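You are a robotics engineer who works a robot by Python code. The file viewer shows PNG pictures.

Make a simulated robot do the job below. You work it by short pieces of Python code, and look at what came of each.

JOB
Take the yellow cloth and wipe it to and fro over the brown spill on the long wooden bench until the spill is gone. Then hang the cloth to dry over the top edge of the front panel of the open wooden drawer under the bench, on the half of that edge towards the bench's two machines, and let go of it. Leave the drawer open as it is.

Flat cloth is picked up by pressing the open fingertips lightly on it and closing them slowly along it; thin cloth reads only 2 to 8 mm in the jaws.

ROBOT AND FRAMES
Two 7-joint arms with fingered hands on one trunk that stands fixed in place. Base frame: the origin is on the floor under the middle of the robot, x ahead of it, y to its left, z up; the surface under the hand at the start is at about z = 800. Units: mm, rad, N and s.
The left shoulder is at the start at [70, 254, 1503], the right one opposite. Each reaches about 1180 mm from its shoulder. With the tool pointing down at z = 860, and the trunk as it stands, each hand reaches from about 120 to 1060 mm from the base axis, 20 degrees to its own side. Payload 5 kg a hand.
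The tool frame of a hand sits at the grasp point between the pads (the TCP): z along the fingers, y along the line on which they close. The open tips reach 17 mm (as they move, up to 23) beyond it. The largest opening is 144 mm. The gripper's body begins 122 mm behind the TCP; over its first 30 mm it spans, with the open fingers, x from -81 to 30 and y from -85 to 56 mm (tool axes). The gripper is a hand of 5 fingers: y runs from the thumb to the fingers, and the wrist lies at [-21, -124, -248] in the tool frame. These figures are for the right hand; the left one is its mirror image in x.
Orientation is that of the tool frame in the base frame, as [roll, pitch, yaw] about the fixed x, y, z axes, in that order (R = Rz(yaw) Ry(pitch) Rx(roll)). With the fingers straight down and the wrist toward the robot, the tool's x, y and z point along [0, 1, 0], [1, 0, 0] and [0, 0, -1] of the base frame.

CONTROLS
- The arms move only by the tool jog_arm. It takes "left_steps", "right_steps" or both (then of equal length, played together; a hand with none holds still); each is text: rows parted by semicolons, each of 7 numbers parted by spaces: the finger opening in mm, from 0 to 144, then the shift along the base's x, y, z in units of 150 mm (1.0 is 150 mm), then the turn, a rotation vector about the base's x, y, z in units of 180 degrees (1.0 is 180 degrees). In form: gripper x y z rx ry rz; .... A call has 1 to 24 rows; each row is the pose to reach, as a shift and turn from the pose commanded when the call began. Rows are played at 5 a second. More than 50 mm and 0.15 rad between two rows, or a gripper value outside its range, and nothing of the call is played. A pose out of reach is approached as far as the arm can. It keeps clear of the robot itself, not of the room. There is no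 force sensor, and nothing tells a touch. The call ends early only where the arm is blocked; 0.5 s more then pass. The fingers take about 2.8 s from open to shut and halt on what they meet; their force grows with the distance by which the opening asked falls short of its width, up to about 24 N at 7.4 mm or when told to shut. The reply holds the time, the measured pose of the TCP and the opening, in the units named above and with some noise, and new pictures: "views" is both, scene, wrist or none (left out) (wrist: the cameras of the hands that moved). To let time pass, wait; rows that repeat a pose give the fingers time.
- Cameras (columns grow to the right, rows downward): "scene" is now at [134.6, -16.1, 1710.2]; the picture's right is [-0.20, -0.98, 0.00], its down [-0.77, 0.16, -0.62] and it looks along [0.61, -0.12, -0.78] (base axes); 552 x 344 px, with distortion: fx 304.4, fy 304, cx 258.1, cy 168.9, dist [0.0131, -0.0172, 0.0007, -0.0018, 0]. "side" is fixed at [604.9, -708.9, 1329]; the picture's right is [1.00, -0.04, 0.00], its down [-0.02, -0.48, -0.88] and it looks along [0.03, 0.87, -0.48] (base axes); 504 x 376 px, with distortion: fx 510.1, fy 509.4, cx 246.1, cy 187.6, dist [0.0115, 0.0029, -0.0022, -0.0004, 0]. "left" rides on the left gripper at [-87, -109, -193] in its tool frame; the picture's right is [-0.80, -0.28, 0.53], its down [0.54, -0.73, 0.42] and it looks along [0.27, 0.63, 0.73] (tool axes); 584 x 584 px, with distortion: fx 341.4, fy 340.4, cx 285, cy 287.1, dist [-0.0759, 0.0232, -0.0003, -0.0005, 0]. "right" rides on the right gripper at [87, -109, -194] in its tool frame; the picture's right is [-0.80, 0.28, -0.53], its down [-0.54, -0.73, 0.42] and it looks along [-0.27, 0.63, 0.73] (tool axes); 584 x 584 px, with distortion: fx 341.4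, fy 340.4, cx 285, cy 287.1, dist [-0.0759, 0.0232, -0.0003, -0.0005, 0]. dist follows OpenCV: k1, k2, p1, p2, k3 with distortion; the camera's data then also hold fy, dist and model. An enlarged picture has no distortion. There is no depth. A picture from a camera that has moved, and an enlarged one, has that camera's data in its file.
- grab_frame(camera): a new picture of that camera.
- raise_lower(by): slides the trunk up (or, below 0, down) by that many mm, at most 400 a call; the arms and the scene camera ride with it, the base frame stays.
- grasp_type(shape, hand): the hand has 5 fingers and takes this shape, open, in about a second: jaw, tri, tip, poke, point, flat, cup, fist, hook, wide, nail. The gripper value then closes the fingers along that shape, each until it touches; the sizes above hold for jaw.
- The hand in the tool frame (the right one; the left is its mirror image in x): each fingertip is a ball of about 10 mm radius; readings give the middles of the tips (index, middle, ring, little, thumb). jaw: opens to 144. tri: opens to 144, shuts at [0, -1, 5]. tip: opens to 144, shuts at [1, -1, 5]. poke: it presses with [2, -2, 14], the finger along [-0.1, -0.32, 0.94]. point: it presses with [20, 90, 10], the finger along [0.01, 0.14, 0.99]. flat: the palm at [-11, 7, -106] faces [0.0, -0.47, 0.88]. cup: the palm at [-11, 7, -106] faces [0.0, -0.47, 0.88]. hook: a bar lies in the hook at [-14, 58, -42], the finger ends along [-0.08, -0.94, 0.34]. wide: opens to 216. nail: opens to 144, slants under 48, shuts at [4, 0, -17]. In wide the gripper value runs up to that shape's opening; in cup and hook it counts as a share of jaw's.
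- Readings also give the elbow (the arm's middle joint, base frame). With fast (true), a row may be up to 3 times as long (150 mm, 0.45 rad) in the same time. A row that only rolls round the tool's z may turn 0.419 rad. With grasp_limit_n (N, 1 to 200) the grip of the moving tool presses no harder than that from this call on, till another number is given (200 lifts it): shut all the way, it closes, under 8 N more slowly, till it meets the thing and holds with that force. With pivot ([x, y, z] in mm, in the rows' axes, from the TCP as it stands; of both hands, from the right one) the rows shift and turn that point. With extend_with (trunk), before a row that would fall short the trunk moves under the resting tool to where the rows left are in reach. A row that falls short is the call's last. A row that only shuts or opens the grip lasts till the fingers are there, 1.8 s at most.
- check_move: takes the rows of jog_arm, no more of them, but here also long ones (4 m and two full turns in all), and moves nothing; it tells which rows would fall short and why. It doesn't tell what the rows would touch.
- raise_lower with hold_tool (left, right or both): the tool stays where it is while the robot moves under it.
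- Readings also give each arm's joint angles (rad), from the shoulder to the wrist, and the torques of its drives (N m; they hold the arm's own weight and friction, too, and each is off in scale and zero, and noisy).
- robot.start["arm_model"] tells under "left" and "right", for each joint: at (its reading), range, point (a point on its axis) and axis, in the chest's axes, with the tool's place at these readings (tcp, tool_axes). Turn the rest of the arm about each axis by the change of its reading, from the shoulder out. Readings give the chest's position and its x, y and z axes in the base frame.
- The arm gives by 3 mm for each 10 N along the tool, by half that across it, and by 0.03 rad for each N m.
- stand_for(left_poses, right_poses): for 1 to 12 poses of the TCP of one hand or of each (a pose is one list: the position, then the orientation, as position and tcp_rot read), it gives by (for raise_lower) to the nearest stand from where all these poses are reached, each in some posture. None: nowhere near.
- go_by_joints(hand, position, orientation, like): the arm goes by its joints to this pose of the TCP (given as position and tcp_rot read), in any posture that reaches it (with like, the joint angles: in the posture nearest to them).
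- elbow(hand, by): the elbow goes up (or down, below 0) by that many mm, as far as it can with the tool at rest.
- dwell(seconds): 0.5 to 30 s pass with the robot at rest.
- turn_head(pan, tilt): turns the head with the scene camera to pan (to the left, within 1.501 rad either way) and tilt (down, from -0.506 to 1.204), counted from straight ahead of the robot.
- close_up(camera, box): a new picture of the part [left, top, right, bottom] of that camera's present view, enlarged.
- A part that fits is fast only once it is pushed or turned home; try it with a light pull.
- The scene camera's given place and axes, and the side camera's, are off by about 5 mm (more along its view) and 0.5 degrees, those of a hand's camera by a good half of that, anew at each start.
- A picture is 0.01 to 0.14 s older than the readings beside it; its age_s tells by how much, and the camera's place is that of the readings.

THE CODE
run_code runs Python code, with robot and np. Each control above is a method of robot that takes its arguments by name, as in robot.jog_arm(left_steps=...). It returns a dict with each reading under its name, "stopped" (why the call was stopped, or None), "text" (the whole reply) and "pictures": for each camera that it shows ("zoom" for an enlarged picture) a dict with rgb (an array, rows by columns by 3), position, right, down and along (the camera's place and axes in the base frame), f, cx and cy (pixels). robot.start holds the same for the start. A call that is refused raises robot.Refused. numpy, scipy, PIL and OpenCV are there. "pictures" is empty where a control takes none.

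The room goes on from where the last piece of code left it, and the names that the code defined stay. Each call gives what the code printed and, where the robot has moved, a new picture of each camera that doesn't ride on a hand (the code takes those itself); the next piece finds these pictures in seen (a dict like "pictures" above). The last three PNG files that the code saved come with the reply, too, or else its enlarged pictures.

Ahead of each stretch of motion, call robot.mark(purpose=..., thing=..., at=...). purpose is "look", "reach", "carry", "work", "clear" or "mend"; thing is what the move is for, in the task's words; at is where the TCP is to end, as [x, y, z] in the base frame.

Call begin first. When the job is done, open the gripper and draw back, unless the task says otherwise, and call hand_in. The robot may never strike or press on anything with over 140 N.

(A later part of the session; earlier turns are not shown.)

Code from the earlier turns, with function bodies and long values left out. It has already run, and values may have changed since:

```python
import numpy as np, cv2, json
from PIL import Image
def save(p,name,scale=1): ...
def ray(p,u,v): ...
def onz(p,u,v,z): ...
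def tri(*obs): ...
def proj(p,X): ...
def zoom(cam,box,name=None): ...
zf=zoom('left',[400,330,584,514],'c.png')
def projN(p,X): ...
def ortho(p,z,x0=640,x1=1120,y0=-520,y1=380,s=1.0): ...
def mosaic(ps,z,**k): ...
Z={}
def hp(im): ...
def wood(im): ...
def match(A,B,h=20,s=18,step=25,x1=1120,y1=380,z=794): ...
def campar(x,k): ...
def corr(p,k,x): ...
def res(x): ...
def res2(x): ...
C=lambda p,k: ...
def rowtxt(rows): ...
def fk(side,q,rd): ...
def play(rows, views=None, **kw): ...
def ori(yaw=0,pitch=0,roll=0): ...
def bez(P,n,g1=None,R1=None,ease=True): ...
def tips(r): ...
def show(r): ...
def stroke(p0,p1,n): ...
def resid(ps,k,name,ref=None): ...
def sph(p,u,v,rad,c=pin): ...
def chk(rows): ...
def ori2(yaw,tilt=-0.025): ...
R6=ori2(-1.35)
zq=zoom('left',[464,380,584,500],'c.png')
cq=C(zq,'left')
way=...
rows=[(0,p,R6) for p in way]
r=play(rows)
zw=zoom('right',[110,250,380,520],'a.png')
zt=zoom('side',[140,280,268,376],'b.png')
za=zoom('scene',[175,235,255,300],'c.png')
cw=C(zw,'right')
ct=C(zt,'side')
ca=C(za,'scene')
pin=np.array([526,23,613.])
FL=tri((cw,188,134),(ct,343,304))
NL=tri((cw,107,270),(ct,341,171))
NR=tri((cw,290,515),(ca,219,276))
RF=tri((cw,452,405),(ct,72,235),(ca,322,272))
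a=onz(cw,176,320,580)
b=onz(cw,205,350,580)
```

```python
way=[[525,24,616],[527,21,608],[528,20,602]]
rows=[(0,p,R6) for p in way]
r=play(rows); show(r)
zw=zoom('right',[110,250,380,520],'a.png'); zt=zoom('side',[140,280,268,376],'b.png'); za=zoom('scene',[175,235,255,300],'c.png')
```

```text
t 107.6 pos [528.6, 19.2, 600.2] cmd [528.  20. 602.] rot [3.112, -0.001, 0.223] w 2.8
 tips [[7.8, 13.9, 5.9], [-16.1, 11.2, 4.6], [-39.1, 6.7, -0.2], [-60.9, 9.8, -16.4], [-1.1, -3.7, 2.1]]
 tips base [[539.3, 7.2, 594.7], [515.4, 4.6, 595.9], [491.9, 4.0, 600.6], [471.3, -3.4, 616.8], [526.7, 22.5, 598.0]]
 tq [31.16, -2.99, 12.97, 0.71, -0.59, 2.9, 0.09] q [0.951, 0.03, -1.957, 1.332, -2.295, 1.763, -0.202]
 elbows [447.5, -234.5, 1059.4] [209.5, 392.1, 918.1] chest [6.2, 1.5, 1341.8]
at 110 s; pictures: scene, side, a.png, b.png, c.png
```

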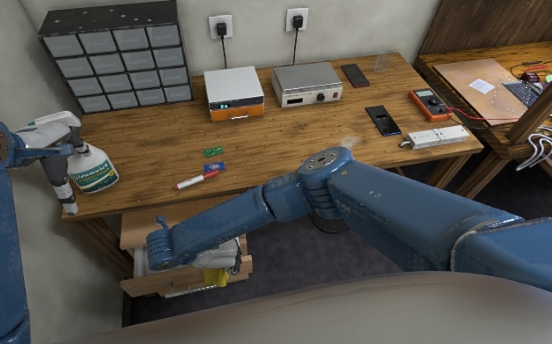

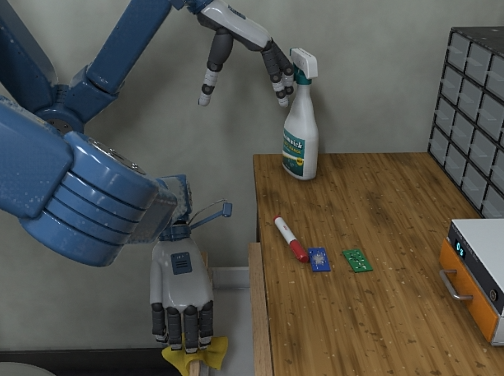

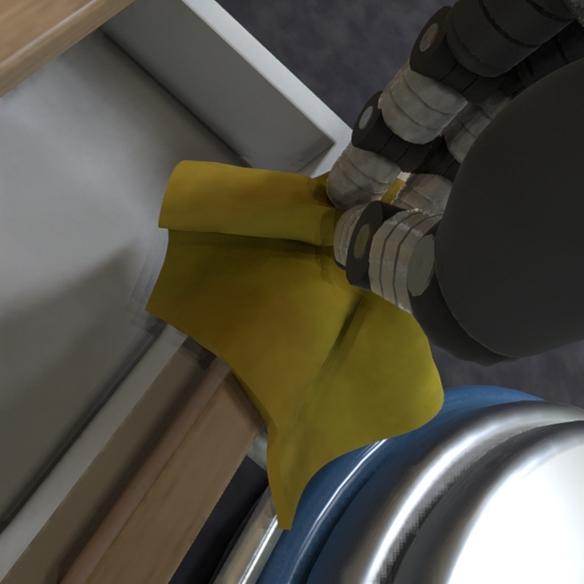

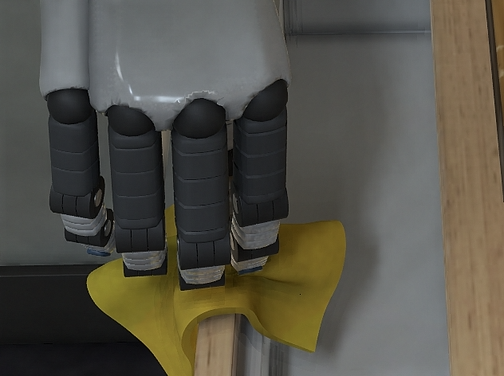

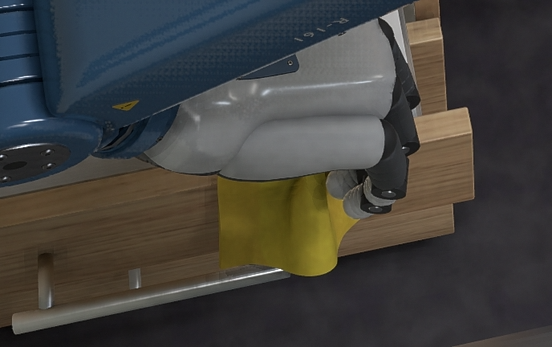

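```python
robot.mark(purpose='clear',thing='yellow cloth',at=[520,10,730])
P=[528,20,602]
rows=[(g,P,R6) for g in (6,12,19,27,36,45)]
r=play(rows); show(r)
zw=zoom('right',[110,250,380,520],'a.png'); zt=zoom('side',[140,280,268,376],'b.png'); za=zoom('scene',[175,235,255,300],'c.png')
```

```text
t 112.8 pos [526.6, 18.1, 600.9] cmd [528.  20. 602.] rot [3.112, -0.001, 0.223] w 45.5
 tips [[9.2, 33.4, 5.5], [-15.9, 31.8, 4.7], [-39.9, 33.4, 0.4], [-61.1, 36.3, -17.1], [-1.1, -34.0, 4.6]]
 tips base [[543.0, -12.6, 596.4], [518.2, -16.6, 597.1], [495.1, -23.3, 601.4], [474.9, -30.3, 619.0], [518.0, 50.9, 595.3]]
 tq [31.97, -2.63, 13.09, 0.58, -0.84, 3.02, 0.25] q [0.951, 0.031, -1.957, 1.333, -2.295, 1.765, -0.202]
 elbows [443.0, -237.7, 1061.9] [210.7, 390.9, 913.9] chest [6.2, 1.5, 1341.8]
at 113 s; pictures: scene, side, a.png, b.png, c.png
```

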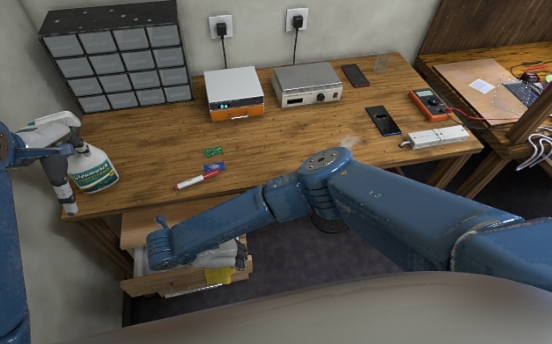

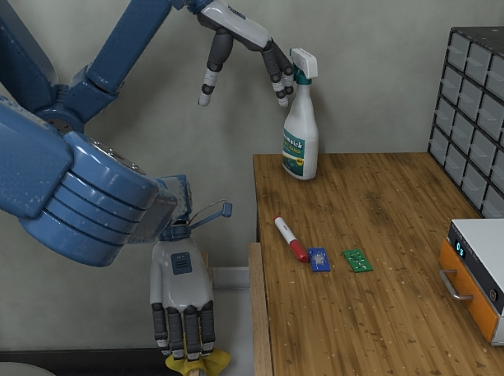

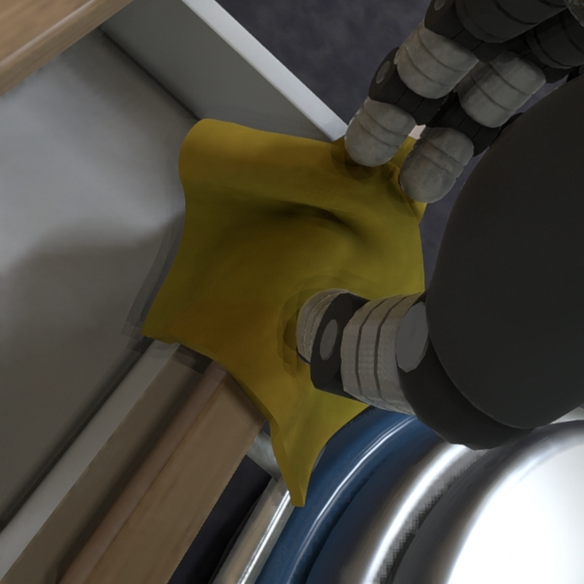

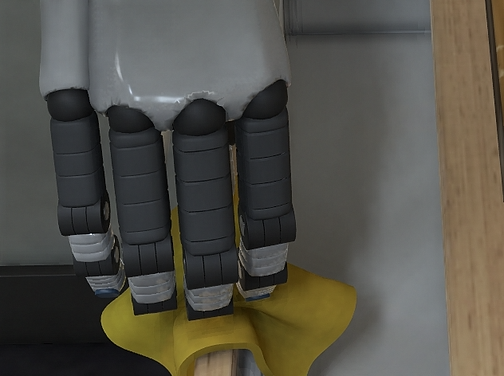

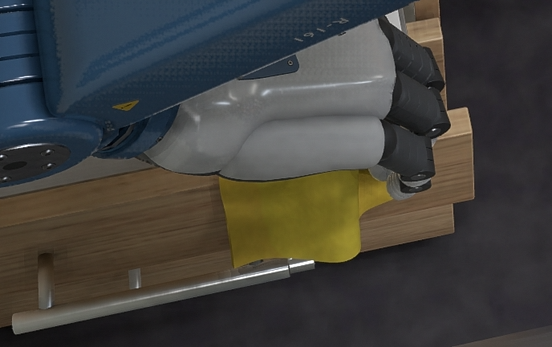

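```python
rows=[(g,P,R6) for g in (54,63,72,80)]+[(83,[528,20,607],R6),(88,[528,20,620],R6),(97,[528,20,642],R6),(107,[528,18,668],R6),(117,[528,12,692],R6),(125,[528,6,706],R6)]
r=play(rows); show(r)
zw=zoom('right',[80,200,400,520],'a.png'); zt=zoom('side',[140,280,268,376],'b.png'); za=zoom('scene',[175,235,265,305],'c.png')
```

```text
t 116.6 pos [527.9, 4.1, 705.1] cmd [528.   6. 706.] rot [3.114, -0.001, 0.223] w 122.5
 tips [[7.4, 70.9, 5.7], [-16.3, 71.1, 6.3], [-39.0, 72.8, 0.1], [-59.7, 71.8, -21.9], [-0.2, -73.0, 4.5]]
 tips base [[550.8, -63.5, 701.4], [527.8, -69.0, 700.7], [506.0, -75.5, 707.0], [485.4, -78.5, 728.9], [511.6, 75.1, 698.6]]
 tq [33.44, -0.98, 15.3, 2.39, -0.51, 3.0, 0.15] q [1.084, 0.119, -1.911, 1.602, -2.19, 1.899, -0.131]
 elbows [479.1, -276.1, 1114.1] [210.7, 390.9, 913.9] chest [6.4, 1.1, 1342.2]
at 117 s; pictures: scene, side, a.png, b.png, c.png
```

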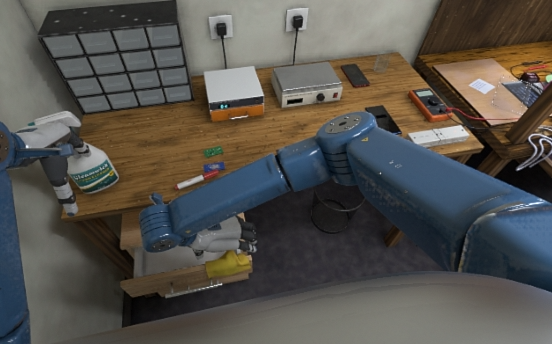

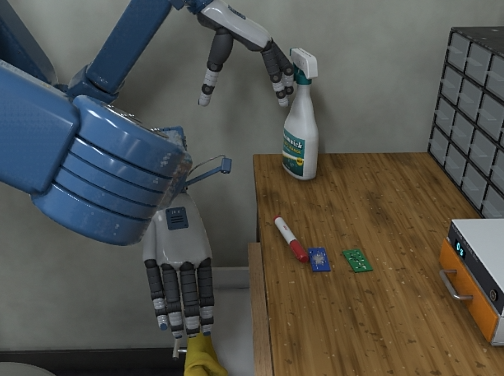

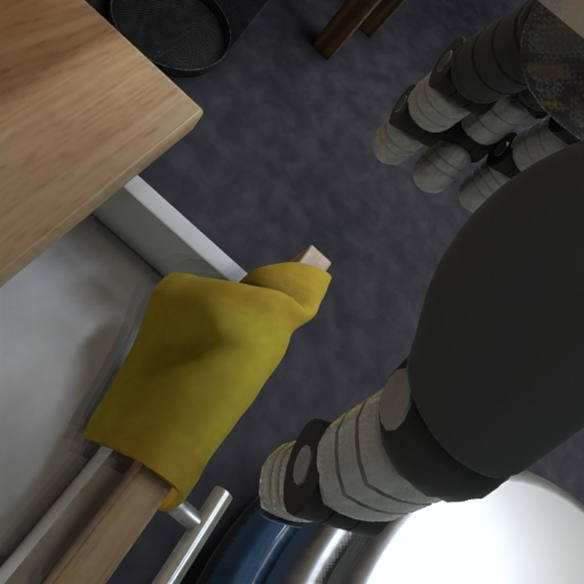

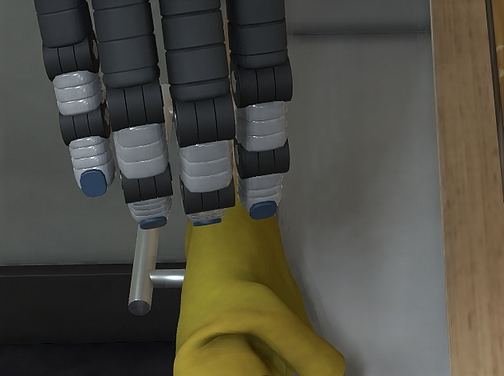

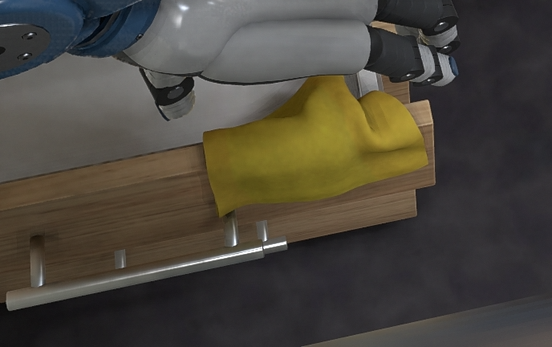

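```python
za_prev=za
robot.mark(purpose='clear',thing='yellow cloth',at=[500,-110,850])
rows=bez([[525,-10,790],[500,-110,850]],9,g1=144,R1=ori2(-0.6))
chk(rows)
r=play(rows); show(r)
za=zoom('scene',[175,235,265,305],'a.png'); zt=zoom('side',[140,240,300,376],'b.png'); zw=zoom('right',[0,200,384,584],'c.png')
```

```text
every row is in reach
right fingertips at the last pose, as now bent (base frame): [[563.0, -144.0, 846.0], [551.0, -165.0, 846.0], [537.0, -184.0, 852.0], [525.0, -200.0, 874.0], [440.0, -70.0, 844.0]]
t 118.9 pos [500.8, -110.1, 848.5] cmd [ 500. -110.  850.] rot [3.11, -0.001, 0.969] w 134.1
 tips [[9.3, 80.9, 4.5], [-16.4, 82.3, 6.7], [-38.8, 82.8, 1.8], [-61.1, 80.6, -27.3], [-0.3, -82.0, 1.8]]
 tips base [[572.8, -148.3, 846.6], [559.5, -170.3, 844.4], [547.1, -189.0, 849.3], [531.9, -205.6, 878.3], [433.1, -64.0, 844.1]]
 tq [32.23, 5.28, 13.83, 2.31, -1.26, 2.82, 0.24] q [1.52, 0.407, -2.211, 2.285, -2.405, 1.723, -0.476]
 elbows [510.9, -409.7, 1298.8] [206.9, 395.9, 916.6] chest [6.0, 1.1, 1341.4]
at 121 s; pictures: scene, side, a.png, b.png, c.png
```

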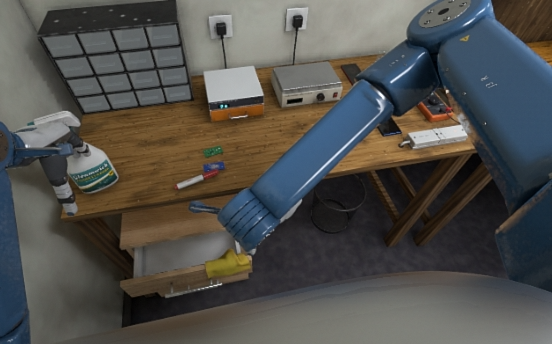

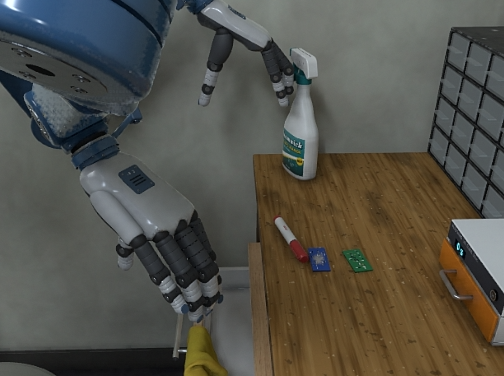

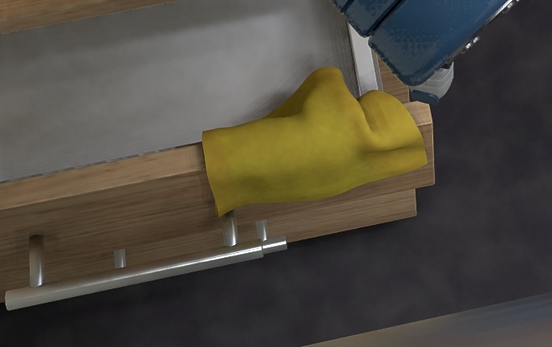

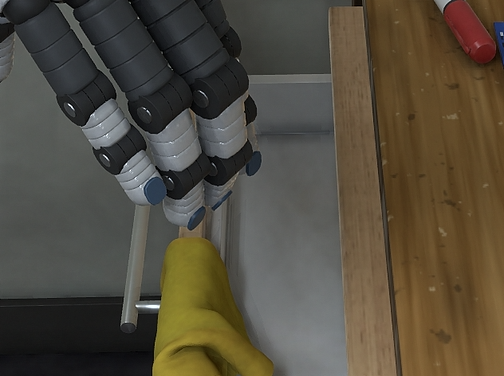

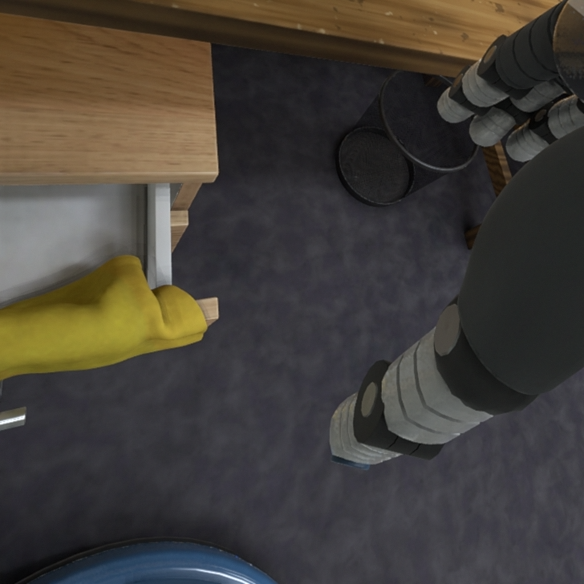

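```python
robot.dwell(seconds=5)
zb=zoom('scene',[175,235,265,305]); ca=C(zb,'scene')
def ymask(p):
    f=np.asarray(p['rgb']).astype(float); return (f[...,1]>0.78*f[...,0])&(f[...,2]<0.35*f[...,1])&(f[...,1]>45)
for p in (za_prev,za,zb):
    m=ymask(p); v,u=np.nonzero(m); print(m.sum(),u.mean().round(1),v.mean().round(1))
def onx(p,u,v,x):
    o,d=ray(p,u,v); return (o+d*(x-o[0])/d[0]).round()
print('outer hem',[onx(ca,u,v,511).tolist() for u,v in [(221,215),(330,198),(426,167)]])
print('on top, ends',onz(ca,203,142,580).round(),onz(ca,420,128,582).round())
print('panel right end',onz(ca,429,101,575).round(),onz(ca,433,124,575).round())
ze2=zoom('side',[160,236,300,376]); zf2=zoom('left',[400,330,584,514],'b.png')
print('panel left corner now',onz(C(zf2,'left'),107,509,575).round(),'start',onz(C(zf,'left'),107,509,575).round())
zside=zoom('side',[245,260,395,372]); A,_=ortho(C(zside,'side'),801.5,x0=650,x1=850,y0=-250,y1=50,s=0.5); B,_=mosaic([C(p,'side') for p in Z['side']],801.5,x0=650,x1=850,y0=-250,y1=50,s=0.5)
Image.fromarray(np.hstack([B,A])).save('a.png')
zall=zoom('scene',[40,20,400,300],'c.png')
```

```text
13835 294.4 150.4
13519 298.4 148.9
14626 295.0 149.7
outer hem [[511.0, 74.0, 501.0], [511.0, -1.0, 491.0], [511.0, -70.0, 512.0]]
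on top, ends [533.  74. 580.] [512. -67. 582.]
panel right end [532. -77. 575.] [516. -76. 575.]
panel left corner now [537. 342. 575.] start [534. 340. 575.]
at 131 s; pictures: scene, side, b.png, a.png, c.png
```

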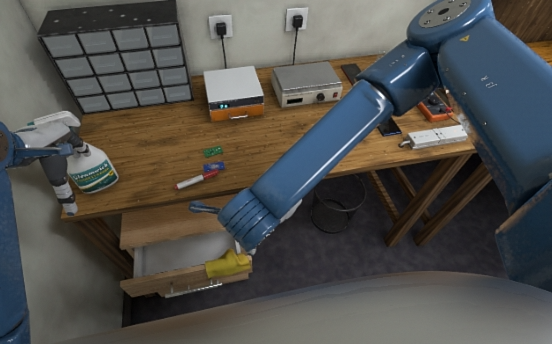

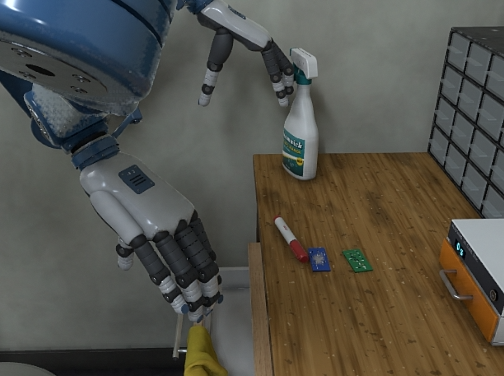

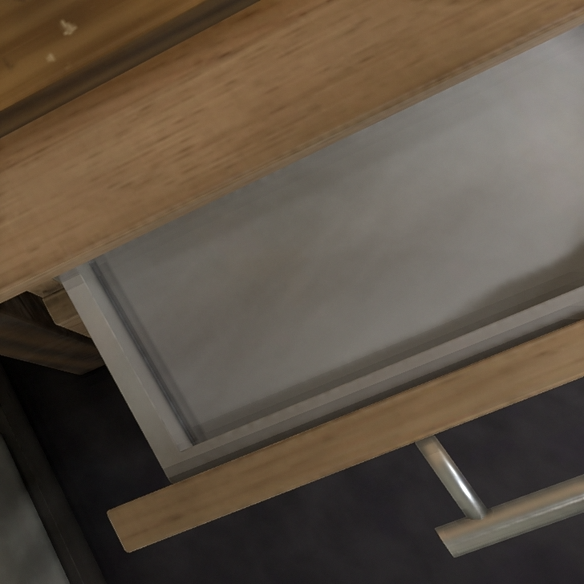

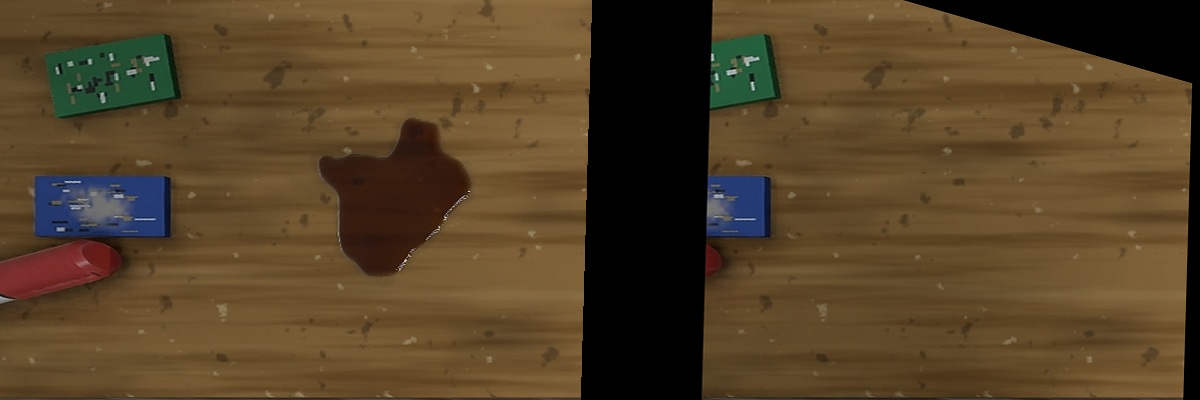

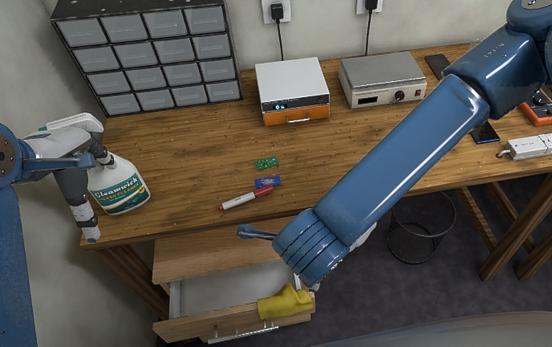

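Request:
hand_in()

```text
Handed in.
```

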